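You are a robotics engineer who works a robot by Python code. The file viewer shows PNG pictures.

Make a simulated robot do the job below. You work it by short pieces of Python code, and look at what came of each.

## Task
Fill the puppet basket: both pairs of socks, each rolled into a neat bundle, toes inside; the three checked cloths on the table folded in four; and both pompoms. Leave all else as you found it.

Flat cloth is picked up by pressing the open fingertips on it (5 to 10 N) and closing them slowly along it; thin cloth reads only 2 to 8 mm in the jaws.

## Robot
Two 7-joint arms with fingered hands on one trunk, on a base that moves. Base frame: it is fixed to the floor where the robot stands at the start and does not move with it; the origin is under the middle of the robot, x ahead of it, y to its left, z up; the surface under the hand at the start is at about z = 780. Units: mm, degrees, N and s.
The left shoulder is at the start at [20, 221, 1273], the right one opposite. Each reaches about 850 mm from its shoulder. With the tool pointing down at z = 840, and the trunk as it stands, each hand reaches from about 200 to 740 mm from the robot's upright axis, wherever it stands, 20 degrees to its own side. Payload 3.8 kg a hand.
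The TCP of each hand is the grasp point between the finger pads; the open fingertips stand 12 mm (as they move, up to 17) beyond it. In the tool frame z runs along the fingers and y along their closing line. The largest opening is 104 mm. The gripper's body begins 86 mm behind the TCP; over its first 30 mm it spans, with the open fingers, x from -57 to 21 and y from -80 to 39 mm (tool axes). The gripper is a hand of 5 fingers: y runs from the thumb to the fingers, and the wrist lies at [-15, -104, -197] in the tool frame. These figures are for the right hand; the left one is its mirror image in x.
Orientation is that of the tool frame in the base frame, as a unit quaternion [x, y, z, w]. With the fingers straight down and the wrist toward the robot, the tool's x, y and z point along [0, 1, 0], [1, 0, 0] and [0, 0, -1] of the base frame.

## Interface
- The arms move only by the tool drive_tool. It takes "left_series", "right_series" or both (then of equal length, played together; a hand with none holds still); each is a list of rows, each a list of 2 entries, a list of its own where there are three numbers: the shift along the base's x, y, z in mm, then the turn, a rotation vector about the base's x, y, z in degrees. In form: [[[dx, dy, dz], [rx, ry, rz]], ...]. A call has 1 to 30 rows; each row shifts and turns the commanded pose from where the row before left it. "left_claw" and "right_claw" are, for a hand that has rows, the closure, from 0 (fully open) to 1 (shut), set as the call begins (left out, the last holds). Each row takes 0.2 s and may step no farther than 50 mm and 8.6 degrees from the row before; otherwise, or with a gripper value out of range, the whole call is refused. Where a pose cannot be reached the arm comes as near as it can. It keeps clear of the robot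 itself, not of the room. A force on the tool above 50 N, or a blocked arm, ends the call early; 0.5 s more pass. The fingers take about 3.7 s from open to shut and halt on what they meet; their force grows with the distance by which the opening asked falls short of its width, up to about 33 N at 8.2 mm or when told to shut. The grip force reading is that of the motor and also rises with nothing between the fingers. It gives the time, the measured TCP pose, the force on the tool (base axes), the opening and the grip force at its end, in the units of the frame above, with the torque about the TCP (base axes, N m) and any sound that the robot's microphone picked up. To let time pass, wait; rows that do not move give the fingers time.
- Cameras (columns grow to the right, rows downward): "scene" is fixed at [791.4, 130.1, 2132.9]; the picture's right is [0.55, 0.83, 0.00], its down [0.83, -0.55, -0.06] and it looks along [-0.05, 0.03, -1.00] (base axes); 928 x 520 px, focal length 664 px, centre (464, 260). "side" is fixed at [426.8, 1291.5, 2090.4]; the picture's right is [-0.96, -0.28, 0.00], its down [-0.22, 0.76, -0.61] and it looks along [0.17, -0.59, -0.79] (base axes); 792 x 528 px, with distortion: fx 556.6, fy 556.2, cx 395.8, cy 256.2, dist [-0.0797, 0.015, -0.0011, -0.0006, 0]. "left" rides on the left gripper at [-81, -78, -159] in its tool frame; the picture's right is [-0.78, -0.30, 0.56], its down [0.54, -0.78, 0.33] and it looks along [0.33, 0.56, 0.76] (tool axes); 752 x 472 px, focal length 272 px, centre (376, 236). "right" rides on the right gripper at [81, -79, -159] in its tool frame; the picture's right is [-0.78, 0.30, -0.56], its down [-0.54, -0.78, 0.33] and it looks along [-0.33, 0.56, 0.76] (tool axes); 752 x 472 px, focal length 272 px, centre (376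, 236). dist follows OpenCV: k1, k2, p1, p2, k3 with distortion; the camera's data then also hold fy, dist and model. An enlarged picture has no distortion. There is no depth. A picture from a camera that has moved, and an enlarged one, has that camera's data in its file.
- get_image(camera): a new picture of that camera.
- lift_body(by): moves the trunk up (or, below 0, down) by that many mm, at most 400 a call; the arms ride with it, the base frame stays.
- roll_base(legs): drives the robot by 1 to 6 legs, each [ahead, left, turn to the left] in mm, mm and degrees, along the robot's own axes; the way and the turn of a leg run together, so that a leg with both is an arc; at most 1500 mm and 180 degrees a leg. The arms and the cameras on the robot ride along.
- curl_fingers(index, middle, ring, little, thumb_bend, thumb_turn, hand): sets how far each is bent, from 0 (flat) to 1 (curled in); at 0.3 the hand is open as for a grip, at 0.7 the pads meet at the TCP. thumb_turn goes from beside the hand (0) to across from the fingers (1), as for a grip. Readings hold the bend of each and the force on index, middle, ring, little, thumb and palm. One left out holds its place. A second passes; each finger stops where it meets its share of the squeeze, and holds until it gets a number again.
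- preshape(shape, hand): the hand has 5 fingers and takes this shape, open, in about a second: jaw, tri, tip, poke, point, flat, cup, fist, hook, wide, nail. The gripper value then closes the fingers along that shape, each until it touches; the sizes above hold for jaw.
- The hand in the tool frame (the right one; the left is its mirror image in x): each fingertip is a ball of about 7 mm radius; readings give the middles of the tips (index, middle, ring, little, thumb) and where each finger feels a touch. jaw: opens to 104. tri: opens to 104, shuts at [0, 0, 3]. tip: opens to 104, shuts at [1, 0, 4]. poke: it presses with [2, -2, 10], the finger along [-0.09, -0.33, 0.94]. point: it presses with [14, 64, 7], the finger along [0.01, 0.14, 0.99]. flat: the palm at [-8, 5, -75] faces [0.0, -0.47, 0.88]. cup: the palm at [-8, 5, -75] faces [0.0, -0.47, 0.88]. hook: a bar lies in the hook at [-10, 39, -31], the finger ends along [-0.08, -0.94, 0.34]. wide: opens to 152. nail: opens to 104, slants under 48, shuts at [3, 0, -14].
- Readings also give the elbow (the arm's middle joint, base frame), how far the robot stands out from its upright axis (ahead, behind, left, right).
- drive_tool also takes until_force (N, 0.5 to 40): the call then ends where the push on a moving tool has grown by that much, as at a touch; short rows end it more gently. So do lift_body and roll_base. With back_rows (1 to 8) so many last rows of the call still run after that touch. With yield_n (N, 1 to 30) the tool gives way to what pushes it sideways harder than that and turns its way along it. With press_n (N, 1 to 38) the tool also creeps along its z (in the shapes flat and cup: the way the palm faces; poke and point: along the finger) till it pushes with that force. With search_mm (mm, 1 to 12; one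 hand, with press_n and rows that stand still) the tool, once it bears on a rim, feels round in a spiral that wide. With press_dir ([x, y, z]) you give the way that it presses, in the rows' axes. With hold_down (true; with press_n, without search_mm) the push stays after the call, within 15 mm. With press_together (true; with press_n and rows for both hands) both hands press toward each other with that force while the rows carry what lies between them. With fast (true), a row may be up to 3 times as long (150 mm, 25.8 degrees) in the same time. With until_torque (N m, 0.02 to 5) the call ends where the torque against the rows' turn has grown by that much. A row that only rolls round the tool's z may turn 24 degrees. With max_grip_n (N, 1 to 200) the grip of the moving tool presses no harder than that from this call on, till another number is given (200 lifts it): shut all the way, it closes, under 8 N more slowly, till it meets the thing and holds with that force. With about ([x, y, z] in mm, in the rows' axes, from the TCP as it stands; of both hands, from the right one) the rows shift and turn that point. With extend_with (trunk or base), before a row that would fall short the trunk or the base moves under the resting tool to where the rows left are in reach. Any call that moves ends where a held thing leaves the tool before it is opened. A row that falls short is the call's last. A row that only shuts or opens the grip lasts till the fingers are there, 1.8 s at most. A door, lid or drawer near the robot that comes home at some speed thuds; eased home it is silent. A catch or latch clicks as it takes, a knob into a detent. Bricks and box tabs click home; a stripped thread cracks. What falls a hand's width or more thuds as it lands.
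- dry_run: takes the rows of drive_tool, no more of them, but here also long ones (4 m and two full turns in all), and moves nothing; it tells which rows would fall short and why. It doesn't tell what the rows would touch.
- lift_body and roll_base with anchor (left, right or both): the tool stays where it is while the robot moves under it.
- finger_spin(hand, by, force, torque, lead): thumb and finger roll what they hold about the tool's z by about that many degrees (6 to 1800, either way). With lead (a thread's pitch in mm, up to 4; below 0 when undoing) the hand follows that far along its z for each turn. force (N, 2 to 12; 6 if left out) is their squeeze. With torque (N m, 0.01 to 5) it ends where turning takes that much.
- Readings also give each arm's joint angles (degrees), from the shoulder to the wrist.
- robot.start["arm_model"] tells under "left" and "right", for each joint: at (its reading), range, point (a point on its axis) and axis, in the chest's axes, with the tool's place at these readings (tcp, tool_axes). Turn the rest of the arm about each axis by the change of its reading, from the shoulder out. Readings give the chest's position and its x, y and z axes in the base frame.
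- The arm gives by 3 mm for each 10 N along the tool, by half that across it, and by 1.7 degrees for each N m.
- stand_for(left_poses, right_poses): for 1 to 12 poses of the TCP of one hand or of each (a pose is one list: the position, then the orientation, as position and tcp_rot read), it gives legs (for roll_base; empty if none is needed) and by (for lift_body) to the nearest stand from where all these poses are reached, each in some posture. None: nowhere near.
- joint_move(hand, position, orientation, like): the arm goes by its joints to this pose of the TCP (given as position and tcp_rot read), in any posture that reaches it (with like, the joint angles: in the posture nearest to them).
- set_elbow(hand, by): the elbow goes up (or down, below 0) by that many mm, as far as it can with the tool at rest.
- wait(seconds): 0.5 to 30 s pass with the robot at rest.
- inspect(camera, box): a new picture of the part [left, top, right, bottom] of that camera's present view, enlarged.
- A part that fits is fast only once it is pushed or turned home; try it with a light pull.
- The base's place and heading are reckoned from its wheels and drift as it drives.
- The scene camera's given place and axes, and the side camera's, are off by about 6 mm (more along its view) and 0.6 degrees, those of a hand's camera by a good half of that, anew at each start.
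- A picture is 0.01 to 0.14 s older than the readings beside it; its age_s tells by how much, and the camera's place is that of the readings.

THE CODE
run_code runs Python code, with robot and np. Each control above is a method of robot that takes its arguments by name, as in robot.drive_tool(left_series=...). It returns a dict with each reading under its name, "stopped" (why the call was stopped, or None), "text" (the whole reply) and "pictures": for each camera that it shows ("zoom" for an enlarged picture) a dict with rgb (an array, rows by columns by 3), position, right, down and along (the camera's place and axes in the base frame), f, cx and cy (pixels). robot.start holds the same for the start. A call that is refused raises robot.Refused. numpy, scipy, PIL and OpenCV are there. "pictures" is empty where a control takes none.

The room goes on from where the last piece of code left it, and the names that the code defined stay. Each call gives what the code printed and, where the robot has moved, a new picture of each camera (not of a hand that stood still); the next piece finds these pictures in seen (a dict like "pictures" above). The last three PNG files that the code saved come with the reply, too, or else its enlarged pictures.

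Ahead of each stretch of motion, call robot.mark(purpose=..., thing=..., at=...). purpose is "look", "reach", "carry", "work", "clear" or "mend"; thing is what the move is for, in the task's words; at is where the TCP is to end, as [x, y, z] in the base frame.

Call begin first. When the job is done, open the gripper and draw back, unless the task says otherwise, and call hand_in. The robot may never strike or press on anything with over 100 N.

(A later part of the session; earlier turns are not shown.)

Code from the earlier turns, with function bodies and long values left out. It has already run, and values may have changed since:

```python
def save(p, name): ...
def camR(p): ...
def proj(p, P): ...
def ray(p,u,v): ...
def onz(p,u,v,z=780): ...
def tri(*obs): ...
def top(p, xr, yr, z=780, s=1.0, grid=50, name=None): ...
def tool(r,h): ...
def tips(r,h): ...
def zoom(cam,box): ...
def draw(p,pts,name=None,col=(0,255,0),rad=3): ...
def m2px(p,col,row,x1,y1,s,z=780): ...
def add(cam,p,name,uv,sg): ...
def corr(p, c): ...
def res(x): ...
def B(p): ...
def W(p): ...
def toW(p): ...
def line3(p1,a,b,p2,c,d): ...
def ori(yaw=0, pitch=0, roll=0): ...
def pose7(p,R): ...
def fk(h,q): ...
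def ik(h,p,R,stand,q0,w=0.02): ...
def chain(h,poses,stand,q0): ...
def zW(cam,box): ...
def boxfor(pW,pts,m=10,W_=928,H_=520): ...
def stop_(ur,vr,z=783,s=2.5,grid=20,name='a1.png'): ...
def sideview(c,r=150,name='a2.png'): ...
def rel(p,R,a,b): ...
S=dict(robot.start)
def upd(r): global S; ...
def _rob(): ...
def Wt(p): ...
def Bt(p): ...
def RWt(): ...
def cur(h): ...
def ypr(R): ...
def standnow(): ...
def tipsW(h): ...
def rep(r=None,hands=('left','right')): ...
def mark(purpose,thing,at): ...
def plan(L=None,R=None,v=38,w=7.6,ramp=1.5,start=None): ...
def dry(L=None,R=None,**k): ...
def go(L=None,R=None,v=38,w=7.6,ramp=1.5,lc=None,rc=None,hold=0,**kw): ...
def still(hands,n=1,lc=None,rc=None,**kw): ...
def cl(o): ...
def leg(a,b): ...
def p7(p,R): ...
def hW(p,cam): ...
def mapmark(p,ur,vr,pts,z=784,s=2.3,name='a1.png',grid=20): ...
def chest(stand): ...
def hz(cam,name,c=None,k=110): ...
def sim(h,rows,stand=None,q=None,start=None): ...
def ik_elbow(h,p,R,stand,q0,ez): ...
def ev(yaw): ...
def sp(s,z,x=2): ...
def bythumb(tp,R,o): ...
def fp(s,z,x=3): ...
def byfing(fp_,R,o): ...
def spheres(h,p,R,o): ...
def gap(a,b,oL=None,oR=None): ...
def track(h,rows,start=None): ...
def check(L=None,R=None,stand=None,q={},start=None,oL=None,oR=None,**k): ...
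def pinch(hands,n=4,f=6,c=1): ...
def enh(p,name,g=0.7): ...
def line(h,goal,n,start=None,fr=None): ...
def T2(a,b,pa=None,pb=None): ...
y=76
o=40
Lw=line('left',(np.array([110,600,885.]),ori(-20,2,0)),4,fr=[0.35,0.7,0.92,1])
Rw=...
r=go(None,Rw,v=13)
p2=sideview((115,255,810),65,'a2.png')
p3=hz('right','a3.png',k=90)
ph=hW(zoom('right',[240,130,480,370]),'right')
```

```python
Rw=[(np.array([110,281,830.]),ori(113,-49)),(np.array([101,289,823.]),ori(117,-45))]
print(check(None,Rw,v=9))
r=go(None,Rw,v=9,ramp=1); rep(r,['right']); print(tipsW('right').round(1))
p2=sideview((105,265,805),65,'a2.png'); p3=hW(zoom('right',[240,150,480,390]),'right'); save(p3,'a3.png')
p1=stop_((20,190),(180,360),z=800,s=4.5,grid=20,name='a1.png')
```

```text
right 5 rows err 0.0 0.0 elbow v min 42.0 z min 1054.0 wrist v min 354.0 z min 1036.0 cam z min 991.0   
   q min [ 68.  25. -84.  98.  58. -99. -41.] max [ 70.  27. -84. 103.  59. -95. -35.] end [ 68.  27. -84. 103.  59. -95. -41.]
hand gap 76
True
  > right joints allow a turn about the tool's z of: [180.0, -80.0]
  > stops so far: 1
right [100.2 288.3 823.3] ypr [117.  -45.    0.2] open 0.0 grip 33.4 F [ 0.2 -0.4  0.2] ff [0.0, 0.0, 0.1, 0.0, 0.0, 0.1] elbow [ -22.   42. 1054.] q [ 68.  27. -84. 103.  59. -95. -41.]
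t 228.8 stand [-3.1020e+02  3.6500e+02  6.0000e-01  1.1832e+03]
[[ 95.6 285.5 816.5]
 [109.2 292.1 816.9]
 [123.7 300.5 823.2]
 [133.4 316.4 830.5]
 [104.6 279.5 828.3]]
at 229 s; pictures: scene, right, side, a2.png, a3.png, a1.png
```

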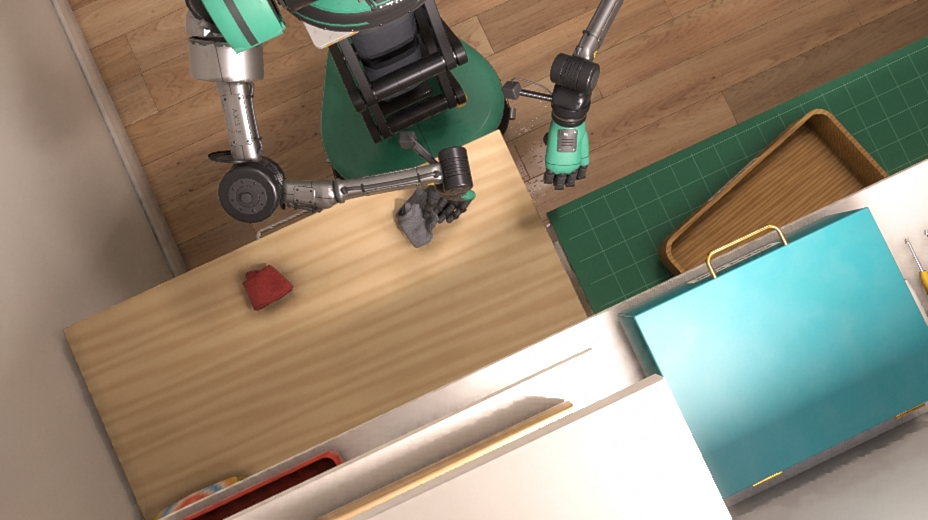

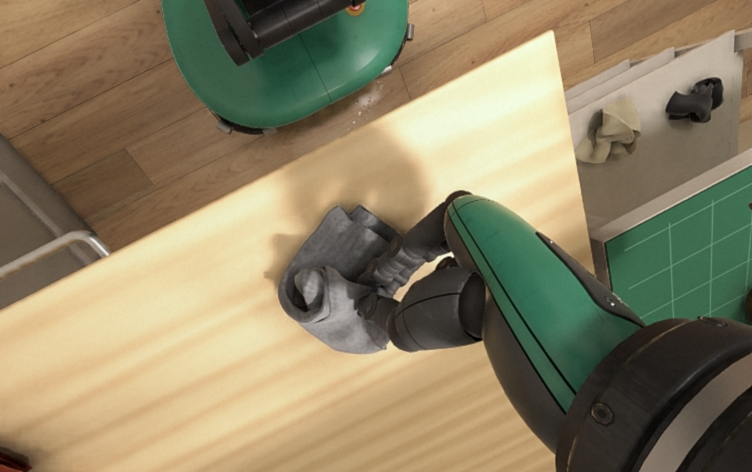

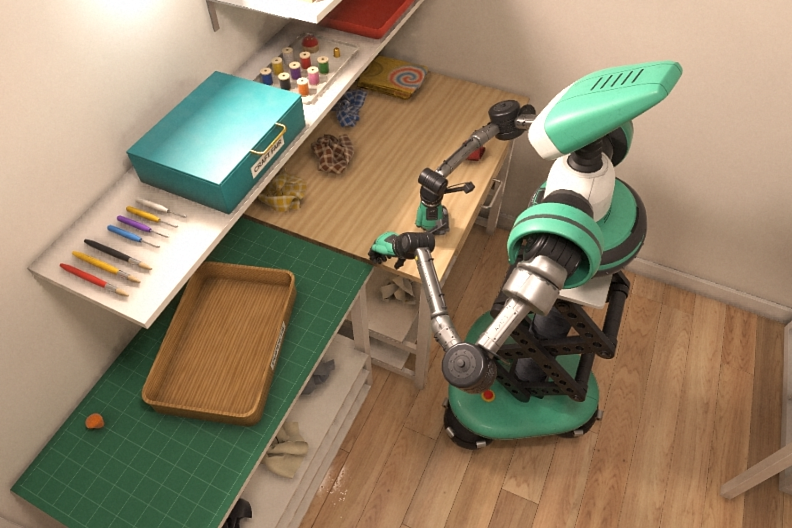

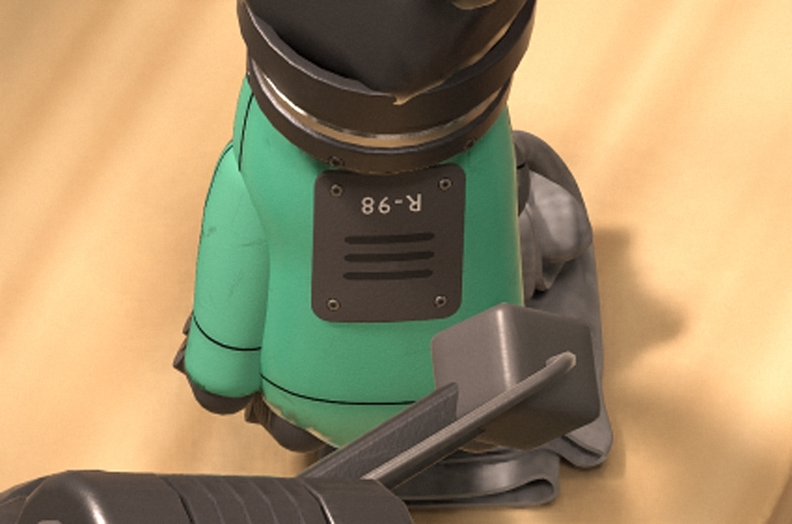

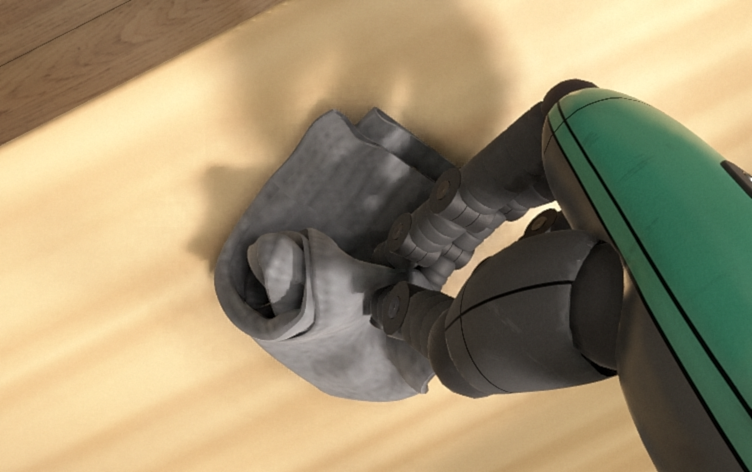

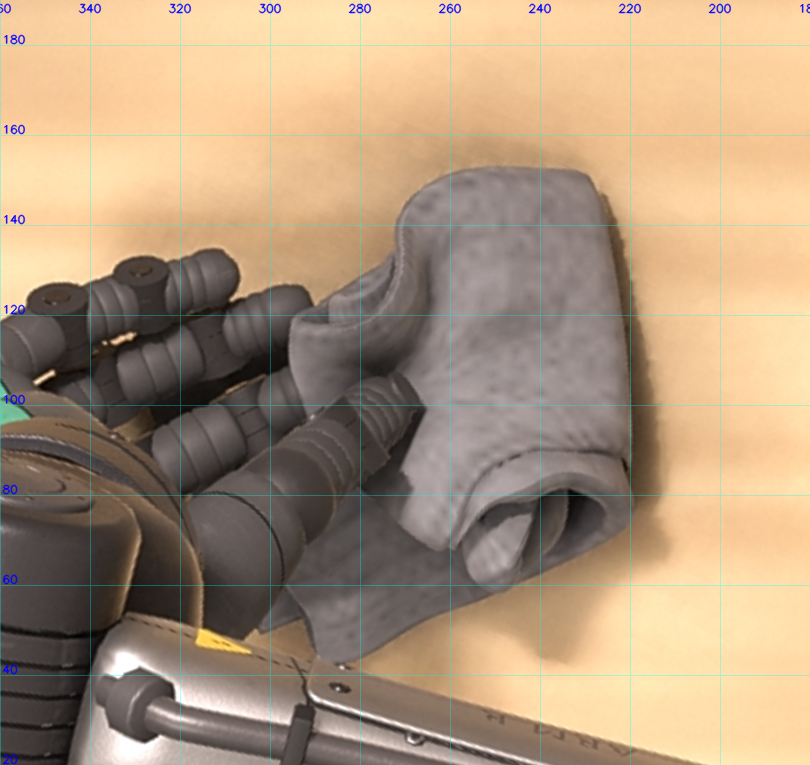

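```python
Rw=[bythumb((105,277,826),ori(114,-27),12), bythumb((106,274,819),ori(110,-4),34)]
print(check(None,Rw,v=8,w=5,oR=34))
r=go(None,Rw,v=8,w=5,ramp=1,rc=cl(36)); rep(r,['right']); print(tipsW('right').round(1))
p3=hW(zoom('right',[200,200,500,460]),'right'); save(p3,'a3.png')
p2=sideview((105,265,805),60,'a2.png')
top(p3,(20,190),(190,360),795,4.5,10,'a1.png')
```

```text
right 10 rows err 0.0 0.0 elbow v min -28.0 z min 1033.0 wrist v min 217.0 z min 1024.0 cam z min 984.0   
   q min [ 55.  28. -83. 101.  60. -95. -61.] max [ 68.  42. -65. 104.  89. -74. -41.] end [ 55.  42. -65. 101.  89. -74. -61.]
hand gap 84
True
  > right joints allow a turn about the tool's z of: [170.0, -140.0]
  > stops so far: 1
right [ 98.  297.4 820.8] ypr [109.9  -3.8  -0.2] open 38.0 grip 0.1 F [0.3 0.  0. ] ff [0.0, 0.0, 0.0, 0.1, 0.0, 0.0] elbow [ -79.  -27. 1032.] q [ 55.  41. -64. 100.  89. -74. -62.]
t 231.1 stand [-3.1020e+02  3.6500e+02  6.0000e-01  1.1832e+03]
[[ 84.4 319.4 814.6]
 [100.2 323.8 814.9]
 [115.7 330.2 818.5]
 [128.2 339.6 830.8]
 [106.6 273.8 819.3]]
at 231 s; pictures: scene, right, side, a3.png, a2.png, a1.png
```

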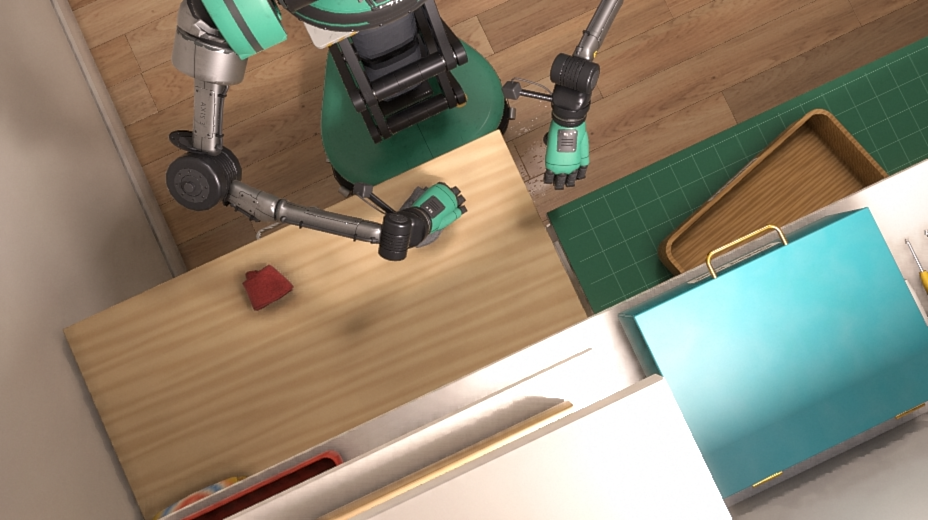

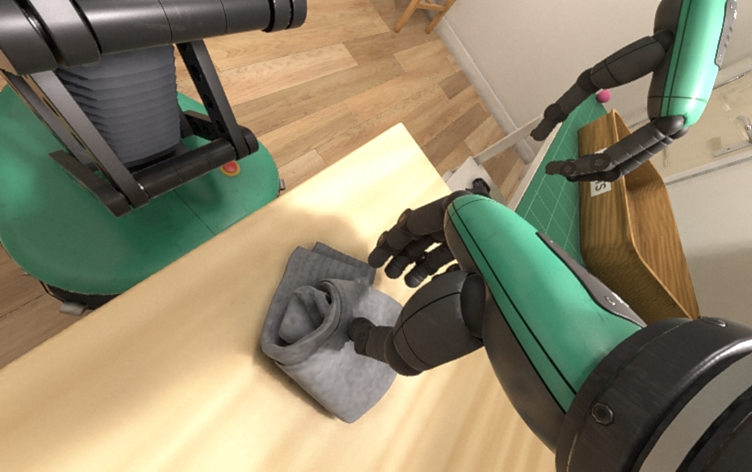

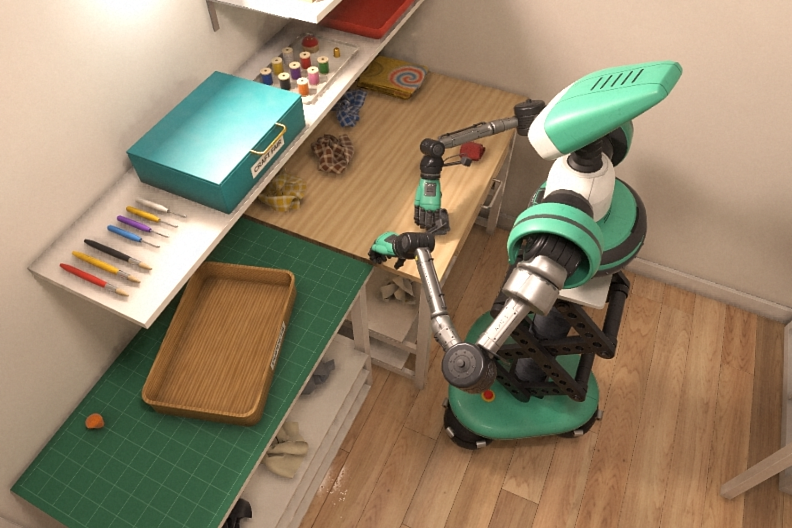

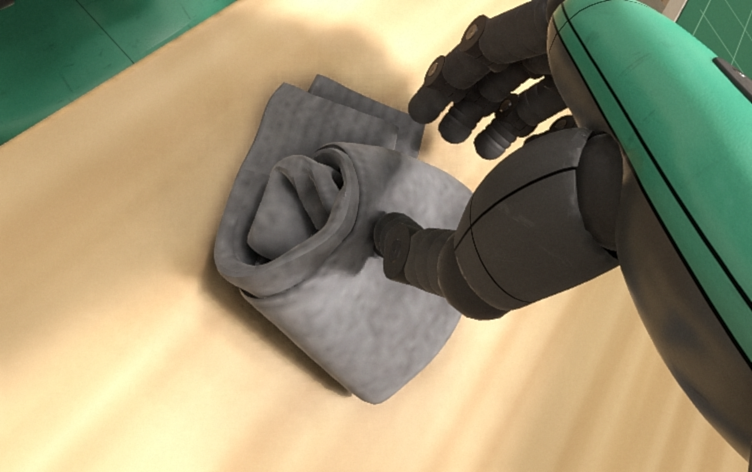

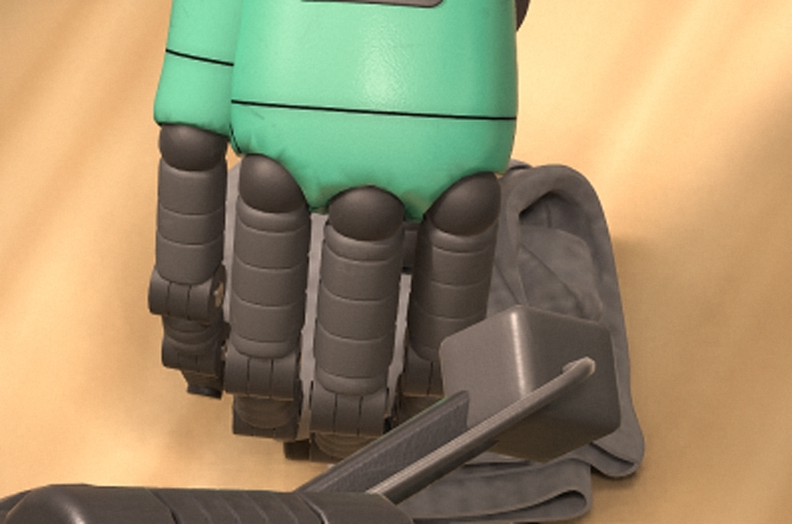

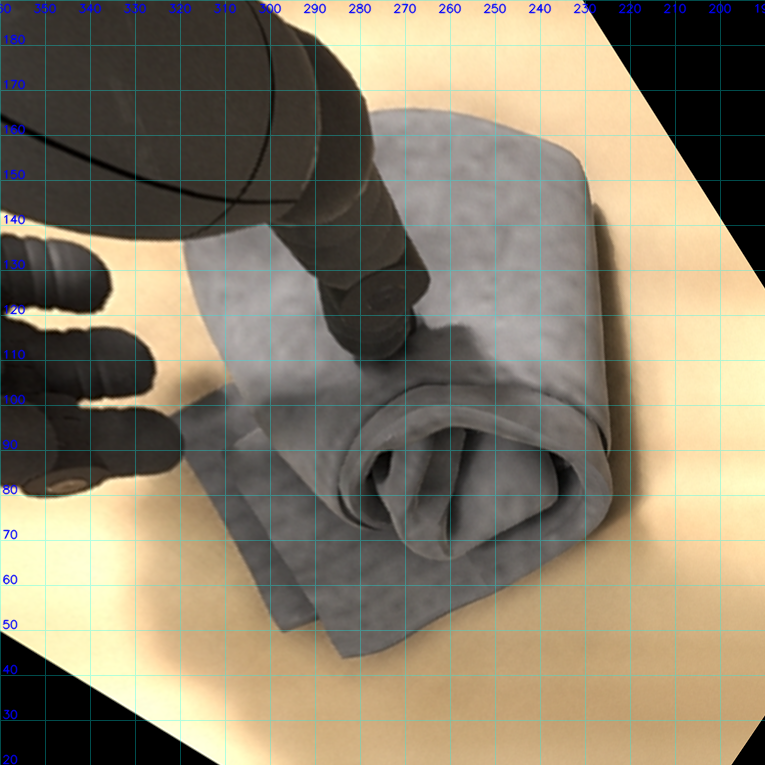

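```python
o=38
Rw=[bythumb((110,264,834),ori(111,3),o), bythumb((116,248,834),ori(113,7),o), bythumb((114,246,818),ori(114,9),o), bythumb((103,264,814),ori(117,9),o)]
print(check(None,Rw,v=10,oR=o))
mark('work','grey socks',(75,318,822))
r=go(None,Rw,v=10,ramp=1); rep(r,['right']); print(tipsW('right').round(1))
p3=hW(zoom('right',[200,200,500,460]),'right'); save(p3,'a3.png')
p2=sideview((105,265,805),60,'a2.png')
top(p3,(20,190),(190,360),795,4.5,10,'a1.png')
```

```text
right 9 rows err 0.0 0.0 elbow v min -42.0 z min 1023.0 wrist v min 154.0 z min 1000.0 cam z min 966.0   
   q min [ 50.  42. -64.  93.  90. -77. -80.] max [ 54.  45. -58. 101. 104. -74. -62.] end [ 50.  43. -59.  94. 103. -77. -79.]
hand gap 137
True
  > right joints allow a turn about the tool's z of: [160.0, -120.0]
  > stops so far: 1
right [ 90.3 287.5 820.5] ypr [117.    9.    0.2] open 38.0 grip 0.1 F [ 0.1 -0.1  0.1] ff [0.1, 0.0, 0.1, 0.0, 0.0, 0.0] elbow [ -90.  -32. 1025.] q [ 51.  42. -60.  93. 103. -77. -80.]
t 233.5 stand [-3.1020e+02  3.6500e+02  6.0000e-01  1.1839e+03]
[[ 73.6 308.3 820.1]
 [ 88.8 314.7 820. ]
 [103.8 322.2 823.6]
 [116.5 330.6 836.5]
 [101.3 266.1 813.5]]
at 234 s; pictures: scene, right, side, a3.png, a2.png, a1.png
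```

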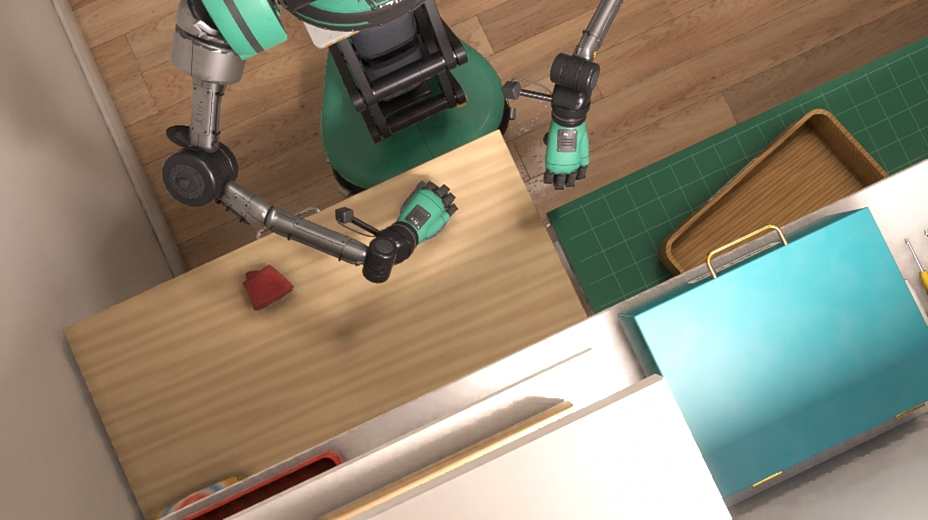

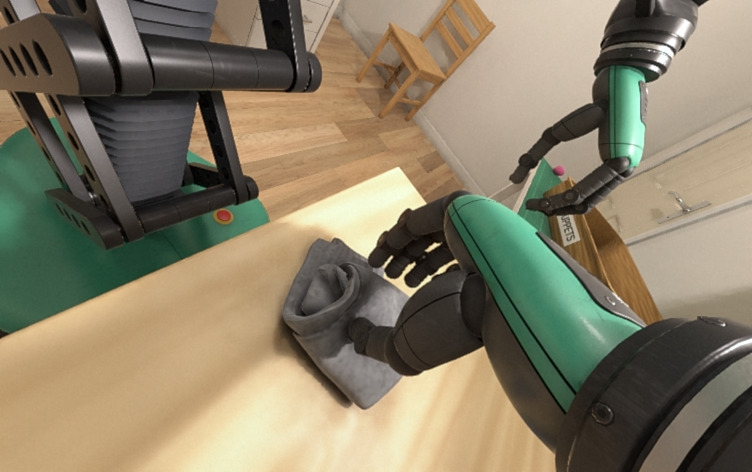

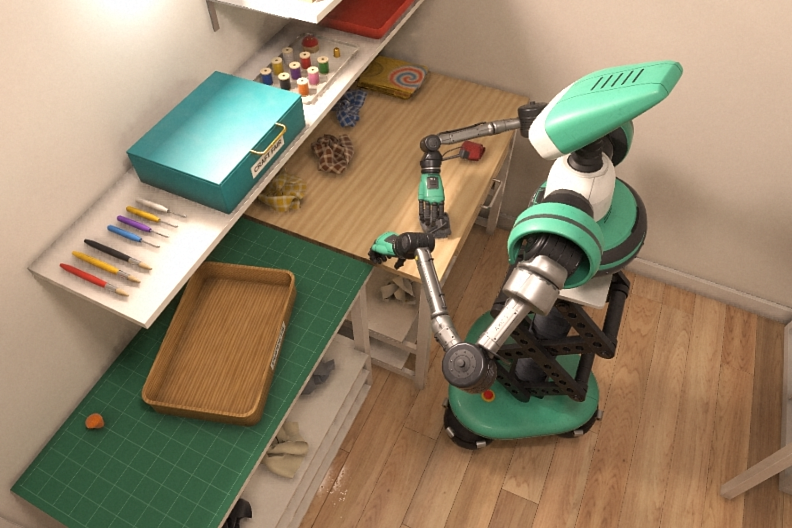

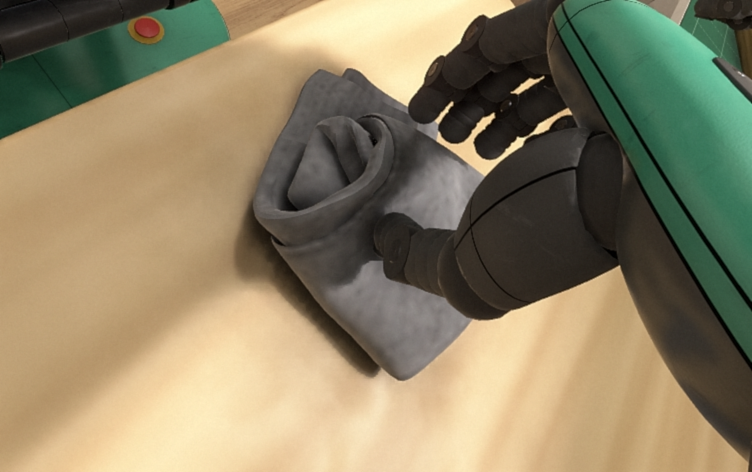

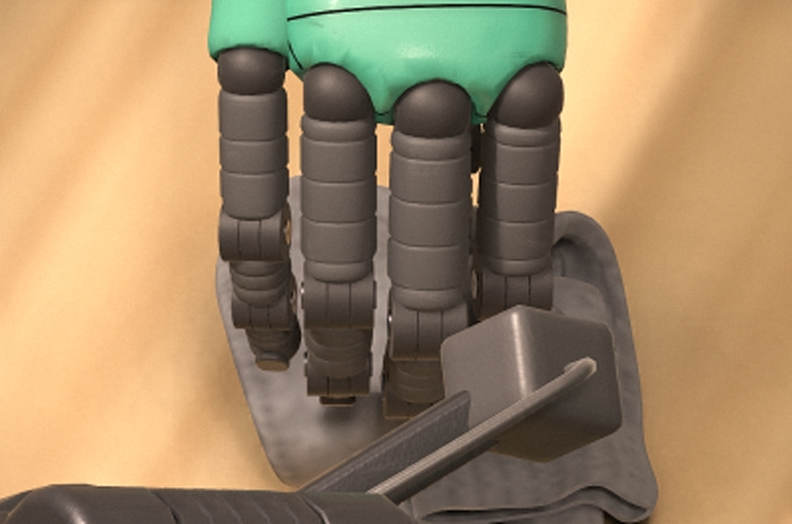

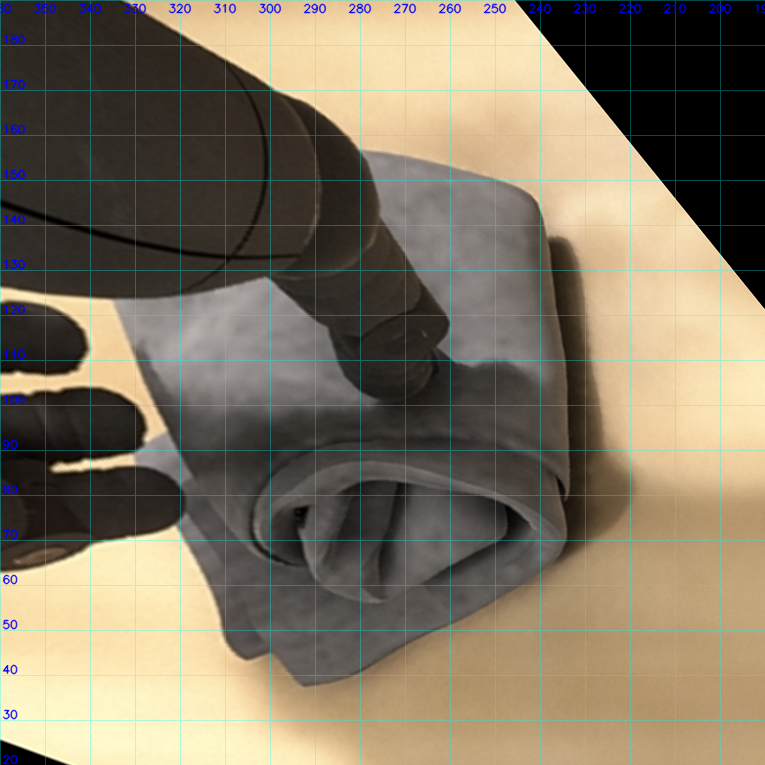

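```python
pa=zW('scene',[640,90,910,290]); save(pa,'a1.png')
pb=zW('side',[80,240,380,440]); save(pb,'a2.png')
pc=hW(zoom('right',[480,130,752,330]),'right'); save(pc,'a3.png')
```

```text
at 234 s; pictures: a1.png, a2.png, a3.png
```

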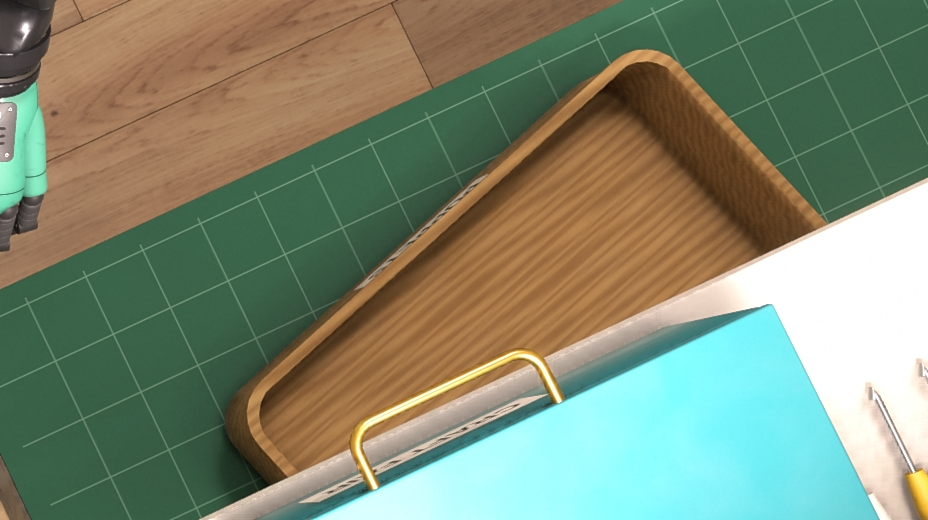

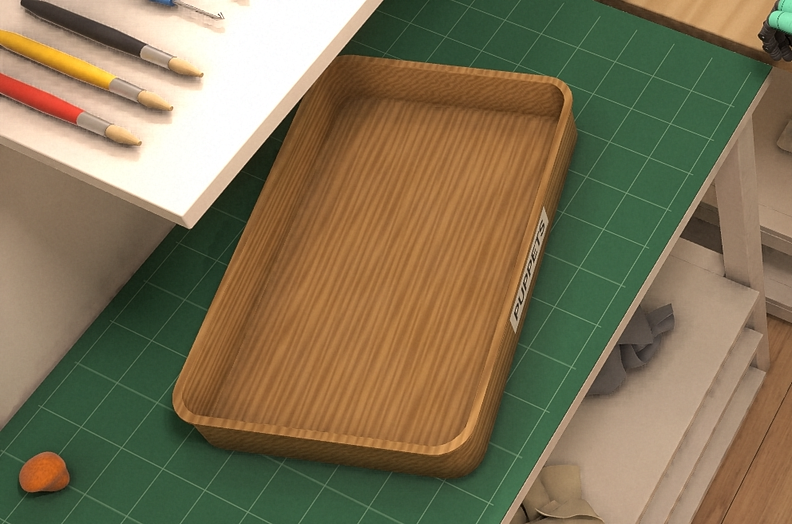

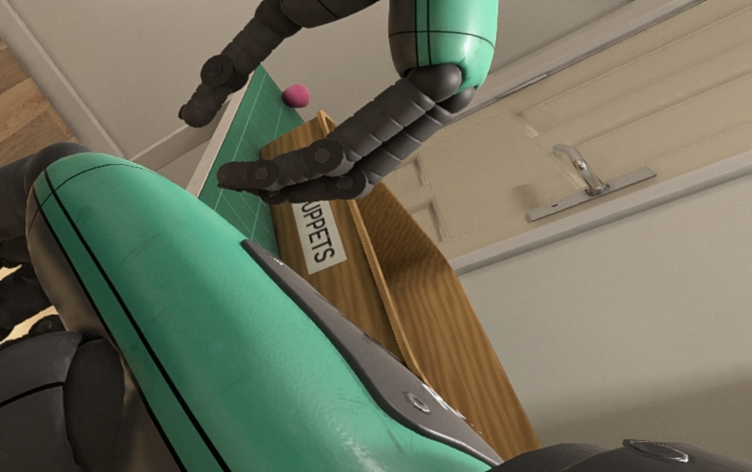

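```python
print(tri((pa,652,53),(pb,462,449)))   # near-left rim corner
print(tri((pa,253,402),(pb,565,83)))   # near-right rim corner
for zz in (845,855):
    print(zz,[onz(pb,*q,zz).round() for q in [(462,449),(565,83),(335,60),(181,413)]], [onz(pa,*q,zz).round() for q in [(652,53),(253,402)]])
print('floor',[onz(pb,*q,788).round() for q in [(350,97),(557,115),(225,405)]], [onz(pa,*q,788).round() for q in [(612,92),(757,248)]])
print('orange',onz(pb,45,473,800).round())
print('pink', onz(pc,295,96,797).round())
top(pb,(180,720),(540,1200),850,1.3,50,'a1.png')
```

```text
(array([ 241.6, 1055.4,  855.5]), [3.6, 3.6])
(array([355.2, 669.8, 870. ]), [2.2, 2.2])
845 [array([ 242., 1051.,  845.]), array([370., 656., 845.]), array([617., 734., 845.]), array([ 498., 1130.,  845.])] [array([ 245., 1064.,  845.]), array([355., 677., 845.])]
855 [array([ 238., 1054.,  855.]), array([365., 662., 855.]), array([610., 739., 855.]), array([ 492., 1132.,  855.])] [array([ 245., 1058.,  855.]), array([354., 674., 855.])]
floor [array([610., 741., 788.]), array([384., 666., 788.]), array([ 499., 1095.,  788.])] [array([ 258., 1057.,  788.]), array([ 416., 1105.,  788.])]
orange [ 601. 1220.  800.]
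pink [ 261. 1364.  797.]
at 234 s; pictures: a1.png
```

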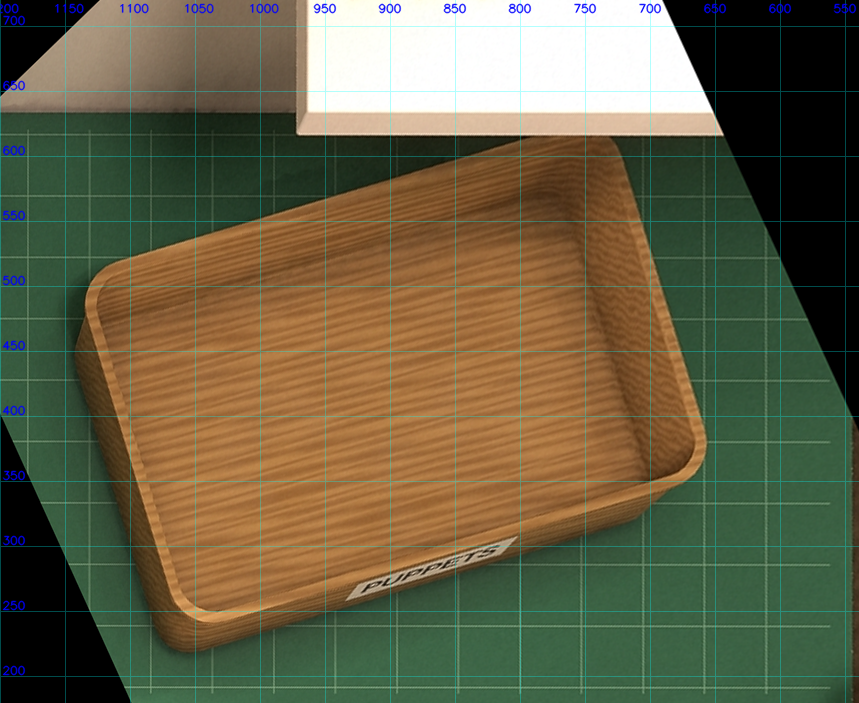

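```python
BC=np.array([424,900.,0]); BA=16.6
def bk(a,b,z):
    ea,eb=ev(BA); return BC+ea*a+eb*b+[0,0,z]
p1=stop_((20,180),(-150,10),z=800,s=5,grid=20,name='a1.png')
p2=sideview((95,-65,800),70,'a2.png')
print(S['left_fingertips'],S['right_fingertips'])
```

```text
[[-5.8, 19.1, 3.7], [10.5, 19.1, 4.5], [28.1, 19.5, -0.2], [43.2, 20.5, -12.0], [0.1, -20.2, 2.8]] [[5.4, 25.7, 4.5], [-11.0, 24.5, 4.3], [-27.8, 25.0, 0.7], [-42.8, 28.7, -11.8], [-0.1, -24.9, 3.2]]
at 234 s; pictures: a1.png, a2.png
```

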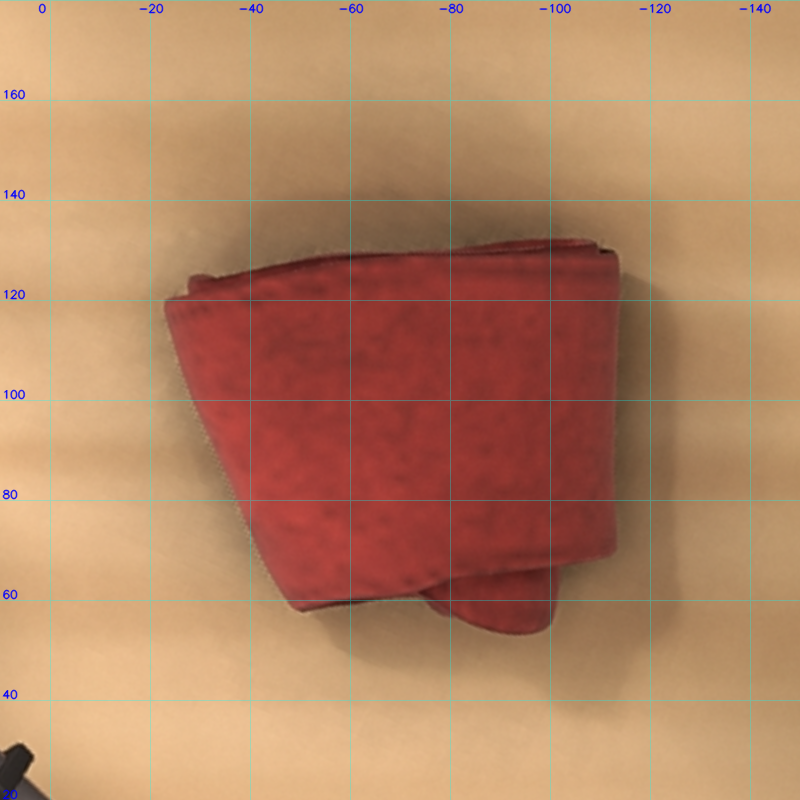

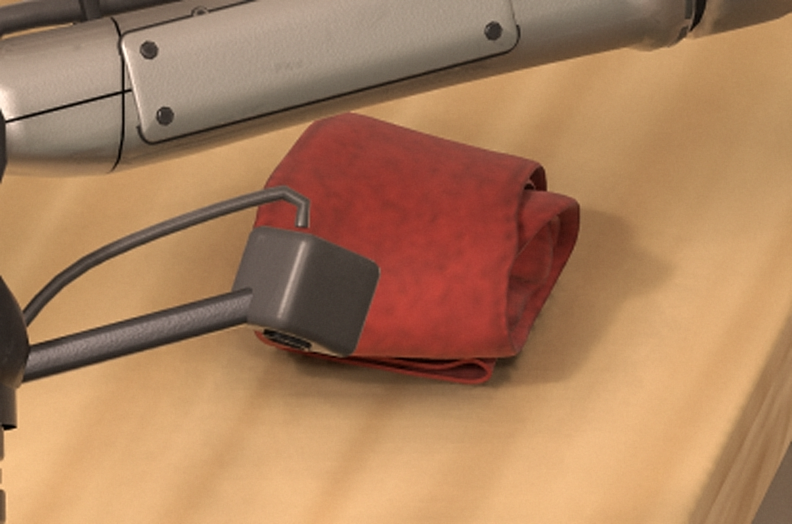

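```python
A=lambda *a: np.array(a,float)
o=45
Rw=[(A(97,278,868),ori(106,6)),(A(120,175,900),ori(50,0)),(A(125,45,900),ori(-15,-10)),(A(108,-75,872),ori(-70,-22)),byfing((102,-128,818),ori(-90,-27),o)]
Lw=[(A(120,527,876),ori(-26,2)),(A(118,495,880),ori(-35,0)),(A(110,405,882),ori(-55,-10)),(A(102,295,866),ori(-77,-22)),byfing((100,222,818),ori(-85,-27),o)]
print(check(Lw,Rw,v=36,w=8,oL=o,oR=o))
dry(Lw,Rw,v=36,w=8,ramp=1)
```

```text
left 28 rows err 0.0 0.0 elbow v min 551.0 z min 1007.0 wrist v min 252.0 z min 1058.0 cam z min 1013.0   
   q min [ 28.  -2. -72.  77.  42. -90. -15.] max [ 63.  62. -39. 131.  56. -62.  31.] end [ 63.  -2. -72.  77.  55. -89. -15.]
right 28 rows err 0.0 0.0 elbow v min -146.0 z min 1030.0 wrist v min -100.0 z min 1014.0 cam z min 980.0   
   q min [ 41.  44. -59.  97.  57. -79. -76.] max [ 52.  88. -50. 127. 103. -51. 106.] end [ 41.  87. -53. 100.  74. -76. 106.]
hand gap 149
True
dry 28 rows: every row is in reach
left fingertips at the last pose, as now bent (base frame): [[609.0, 116.0, 824.0], [626.0, 115.0, 824.0], [643.0, 111.0, 827.0], [658.0, 104.0, 837.0], [617.0, 150.0, 842.0]]
right fingertips at the last pose, as now bent (base frame): [[572.0, -237.0, 821.0], [555.0, -235.0, 821.0], [538.0, -234.0, 825.0], [523.0, -240.0, 834.0], [573.0, -192.0, 845.0]]
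at 234 s; pictures: scene, side
```

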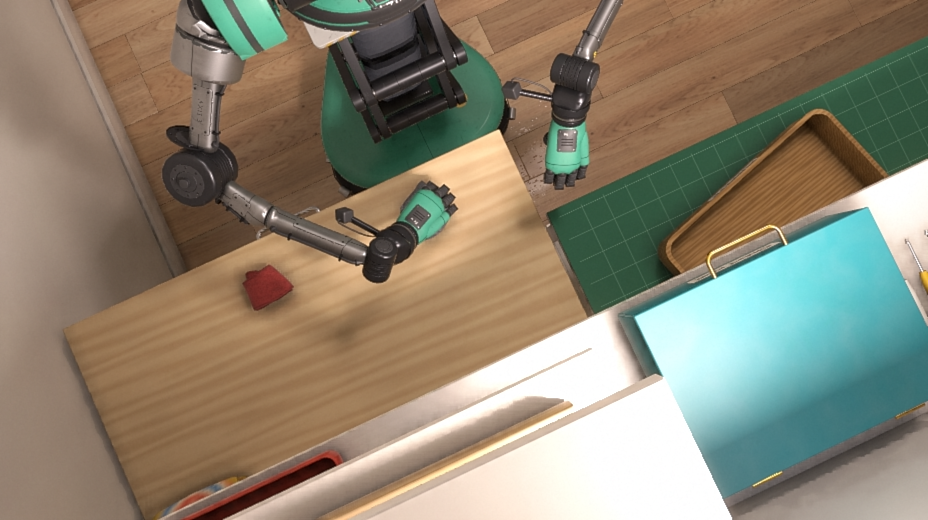

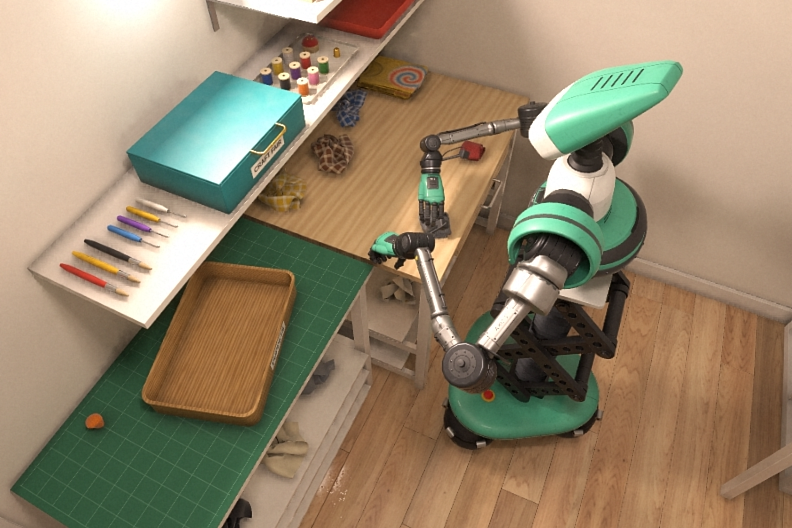

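```python
Rw[-1]=byfing((102,-128,832),ori(-90,-27),o); Lw[-1]=byfing((100,222,834),ori(-85,-27),o)
mark('reach','both sock rolls',byfing((102,-126,790),ori(-90,-27),o)[0])
r=go(Lw,Rw,v=36,w=8,lc=cl(o),rc=cl(o)); rep(r); print(tipsW('left').round(1)); print(tipsW('right').round(1))
pl=hW(zoom('left',[230,170,560,420]),'left'); save(pl,'a1.png')
pr=hW(zoom('right',[200,170,530,420]),'right'); save(pr,'a2.png')
top(pl,(20,190),(190,360),795,4.5,10,'a3.png')
```

```text
> left joints allow a turn about the tool's z of: [50.0, -110.0]
  > right joints allow a turn about the tool's z of: [100.0, -60.0]
  > stops so far: 1
left [ 98.1 246.5 851.5] ypr [-84.8 -27.4  -0.1] open 44.5 grip 0.1 F [-0.2  0.3  0. ] ff [0.1, 0.0, 0.0, 0.0, 0.0, 0.1] elbow [ -16.  552. 1041.] q [ 66.  -2. -73.  77.  58. -90. -13.]
right [ 102.5 -103.3  849.3] ypr [-89.5 -27.1  -0.1] open 44.8 grip 0.1 F [-0.1 -0.  -0.2] ff [0.0, 0.0, 0.1, 0.0, 0.1, 0.1] elbow [-227. -146. 1159.] q [ 41.  87. -50. 100.  75. -78. 106.]
t 239.8 stand [-3.1020e+02  3.6510e+02  6.0000e-01  1.1835e+03]
[[ 94.4 222.1 835.5]
 [111.3 223.7 834.3]
 [127.9 222.9 837.7]
 [144.  217.2 847.5]
 [ 96.1 274.8 863.1]]
[[ 109.1 -127.   832.7]
 [  91.4 -127.3  832.8]
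 [  75.1 -130.   835.9]
 [  60.6 -137.1  845.8]
 [ 102.2  -75.8  860.7]]
at 240 s; pictures: scene, right, left, side, a1.png, a2.png, a3.png
```

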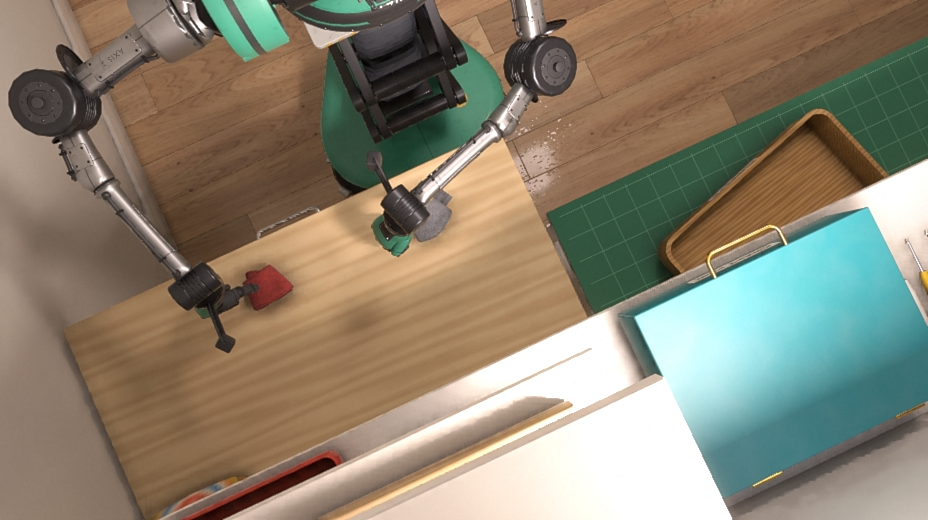

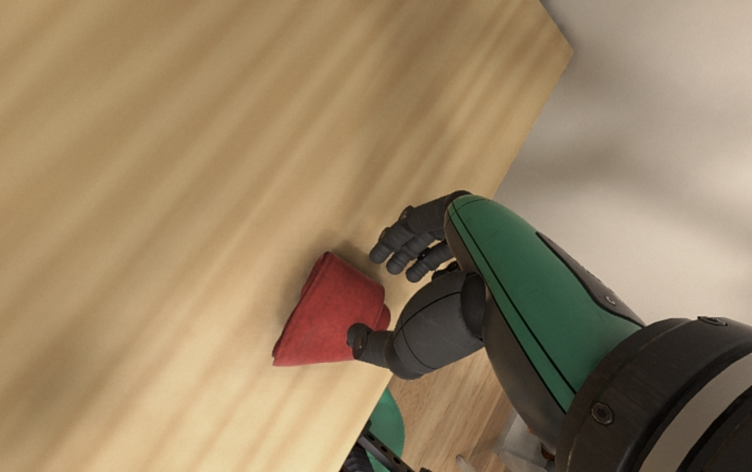

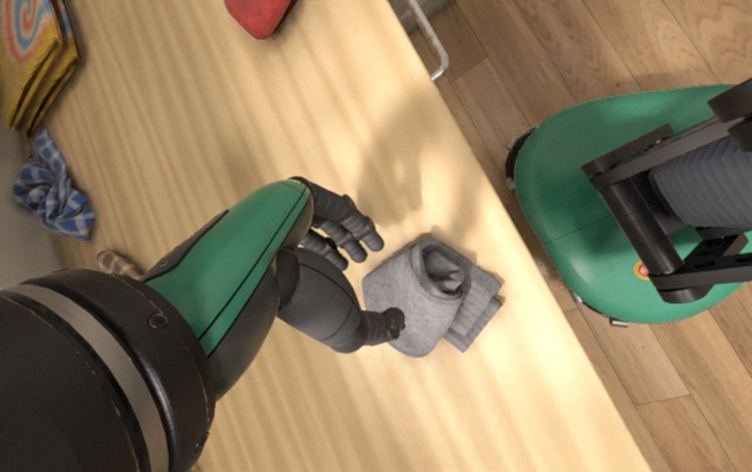

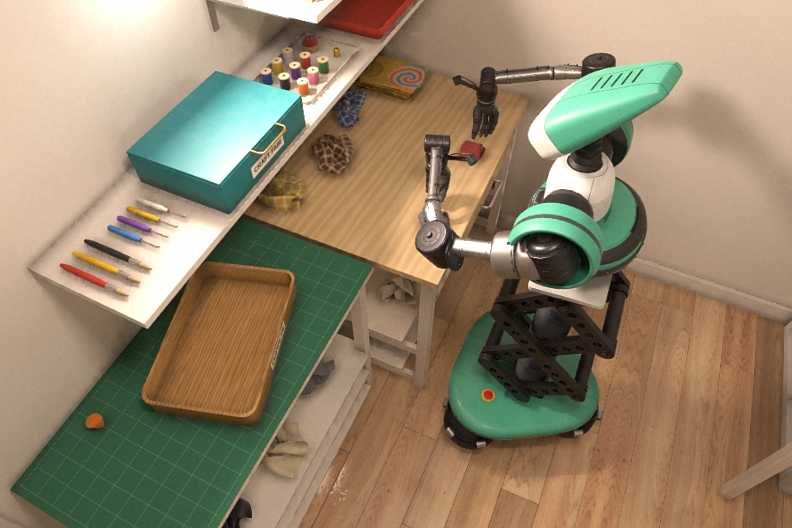

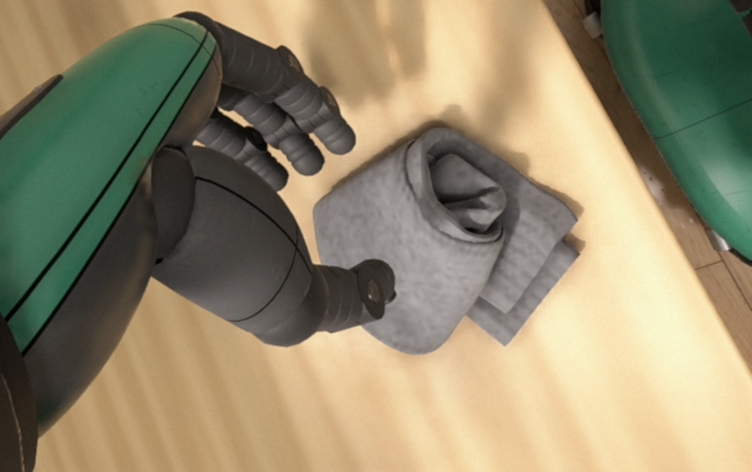

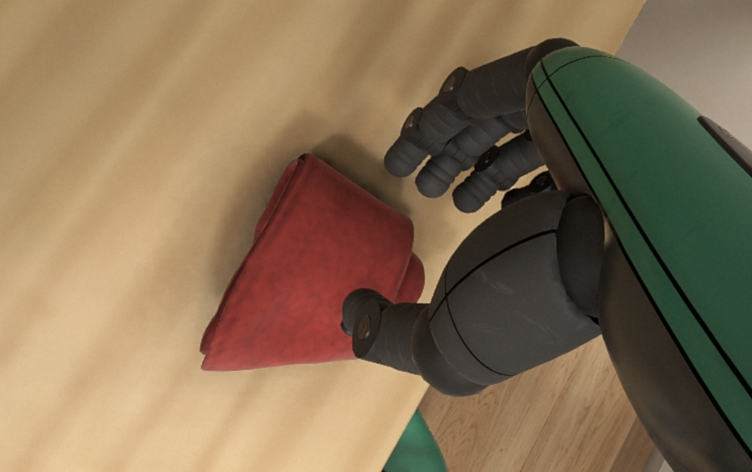

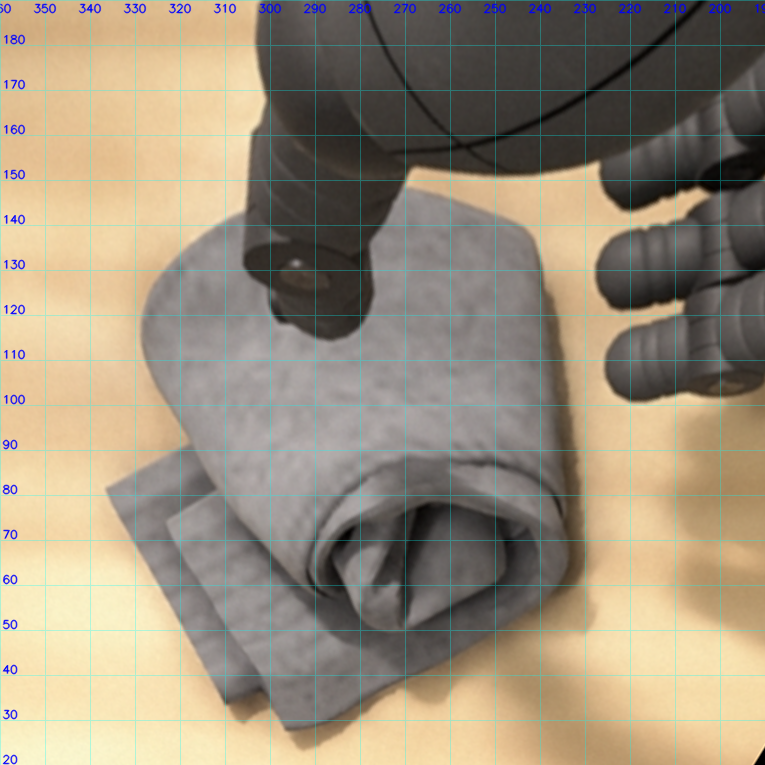

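```python
o=76
Lw=[byfing((108,226,822),ori(-74,-24),o-8),byfing((109,227,788),ori(-72,-22),o)]
print(check(Lw,None,v=10,oL=o))
print(Lw[-1][0], Lw[-1][0]+Lw[-1][1].apply([0,-o/2-7.5,3]))
mark('reach','grey socks',Lw[-1][0])
r=go(Lw,None,v=9,lc=cl(o),ramp=1); rep(r,['left']); print(tipsW('left').round(1))
pl=hW(zoom('left',[260,170,560,420]),'left'); save(pl,'a1.png')
```

```text
left 7 rows err 0.0 0.0 elbow v min 558.0 z min 1009.0 wrist v min 256.0 z min 1031.0 cam z min 986.0   
   q min [ 59.  -1. -73.  79.  52. -89. -11.] max [ 65.   6. -71.  85.  58. -82.  -2.] end [ 59.   6. -73.  85.  52. -82.  -2.]
hand gap 237
True
[ 96.42658087 265.69700506 808.75333542] [ 83.04284312 306.88791441 823.01638386]
  > left joints allow a turn about the tool's z of: [70.0, -90.0]
  > stops so far: 1
left [ 96.5 265.8 808.3] ypr [-72.1 -22.   -0.2] open 74.5 grip 0.1 F [0.1 0.  0.5] ff [0.0, 0.1, 0.1, 0.0, 0.0, 0.0] elbow [ -34.  590. 1009.] q [ 59.   6. -72.  84.  52. -82.  -3.]
t 241.6 stand [-3.1020e+02  3.6500e+02  6.0000e-01  1.1835e+03]
[[102.9 226.2 787.8]
 [118.8 230.6 787.9]
 [136.6 233.9 791. ]
 [150.3 233.9 803.2]
 [ 83.3 308.  822.6]]
at 242 s; pictures: scene, left, side, a1.png
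```

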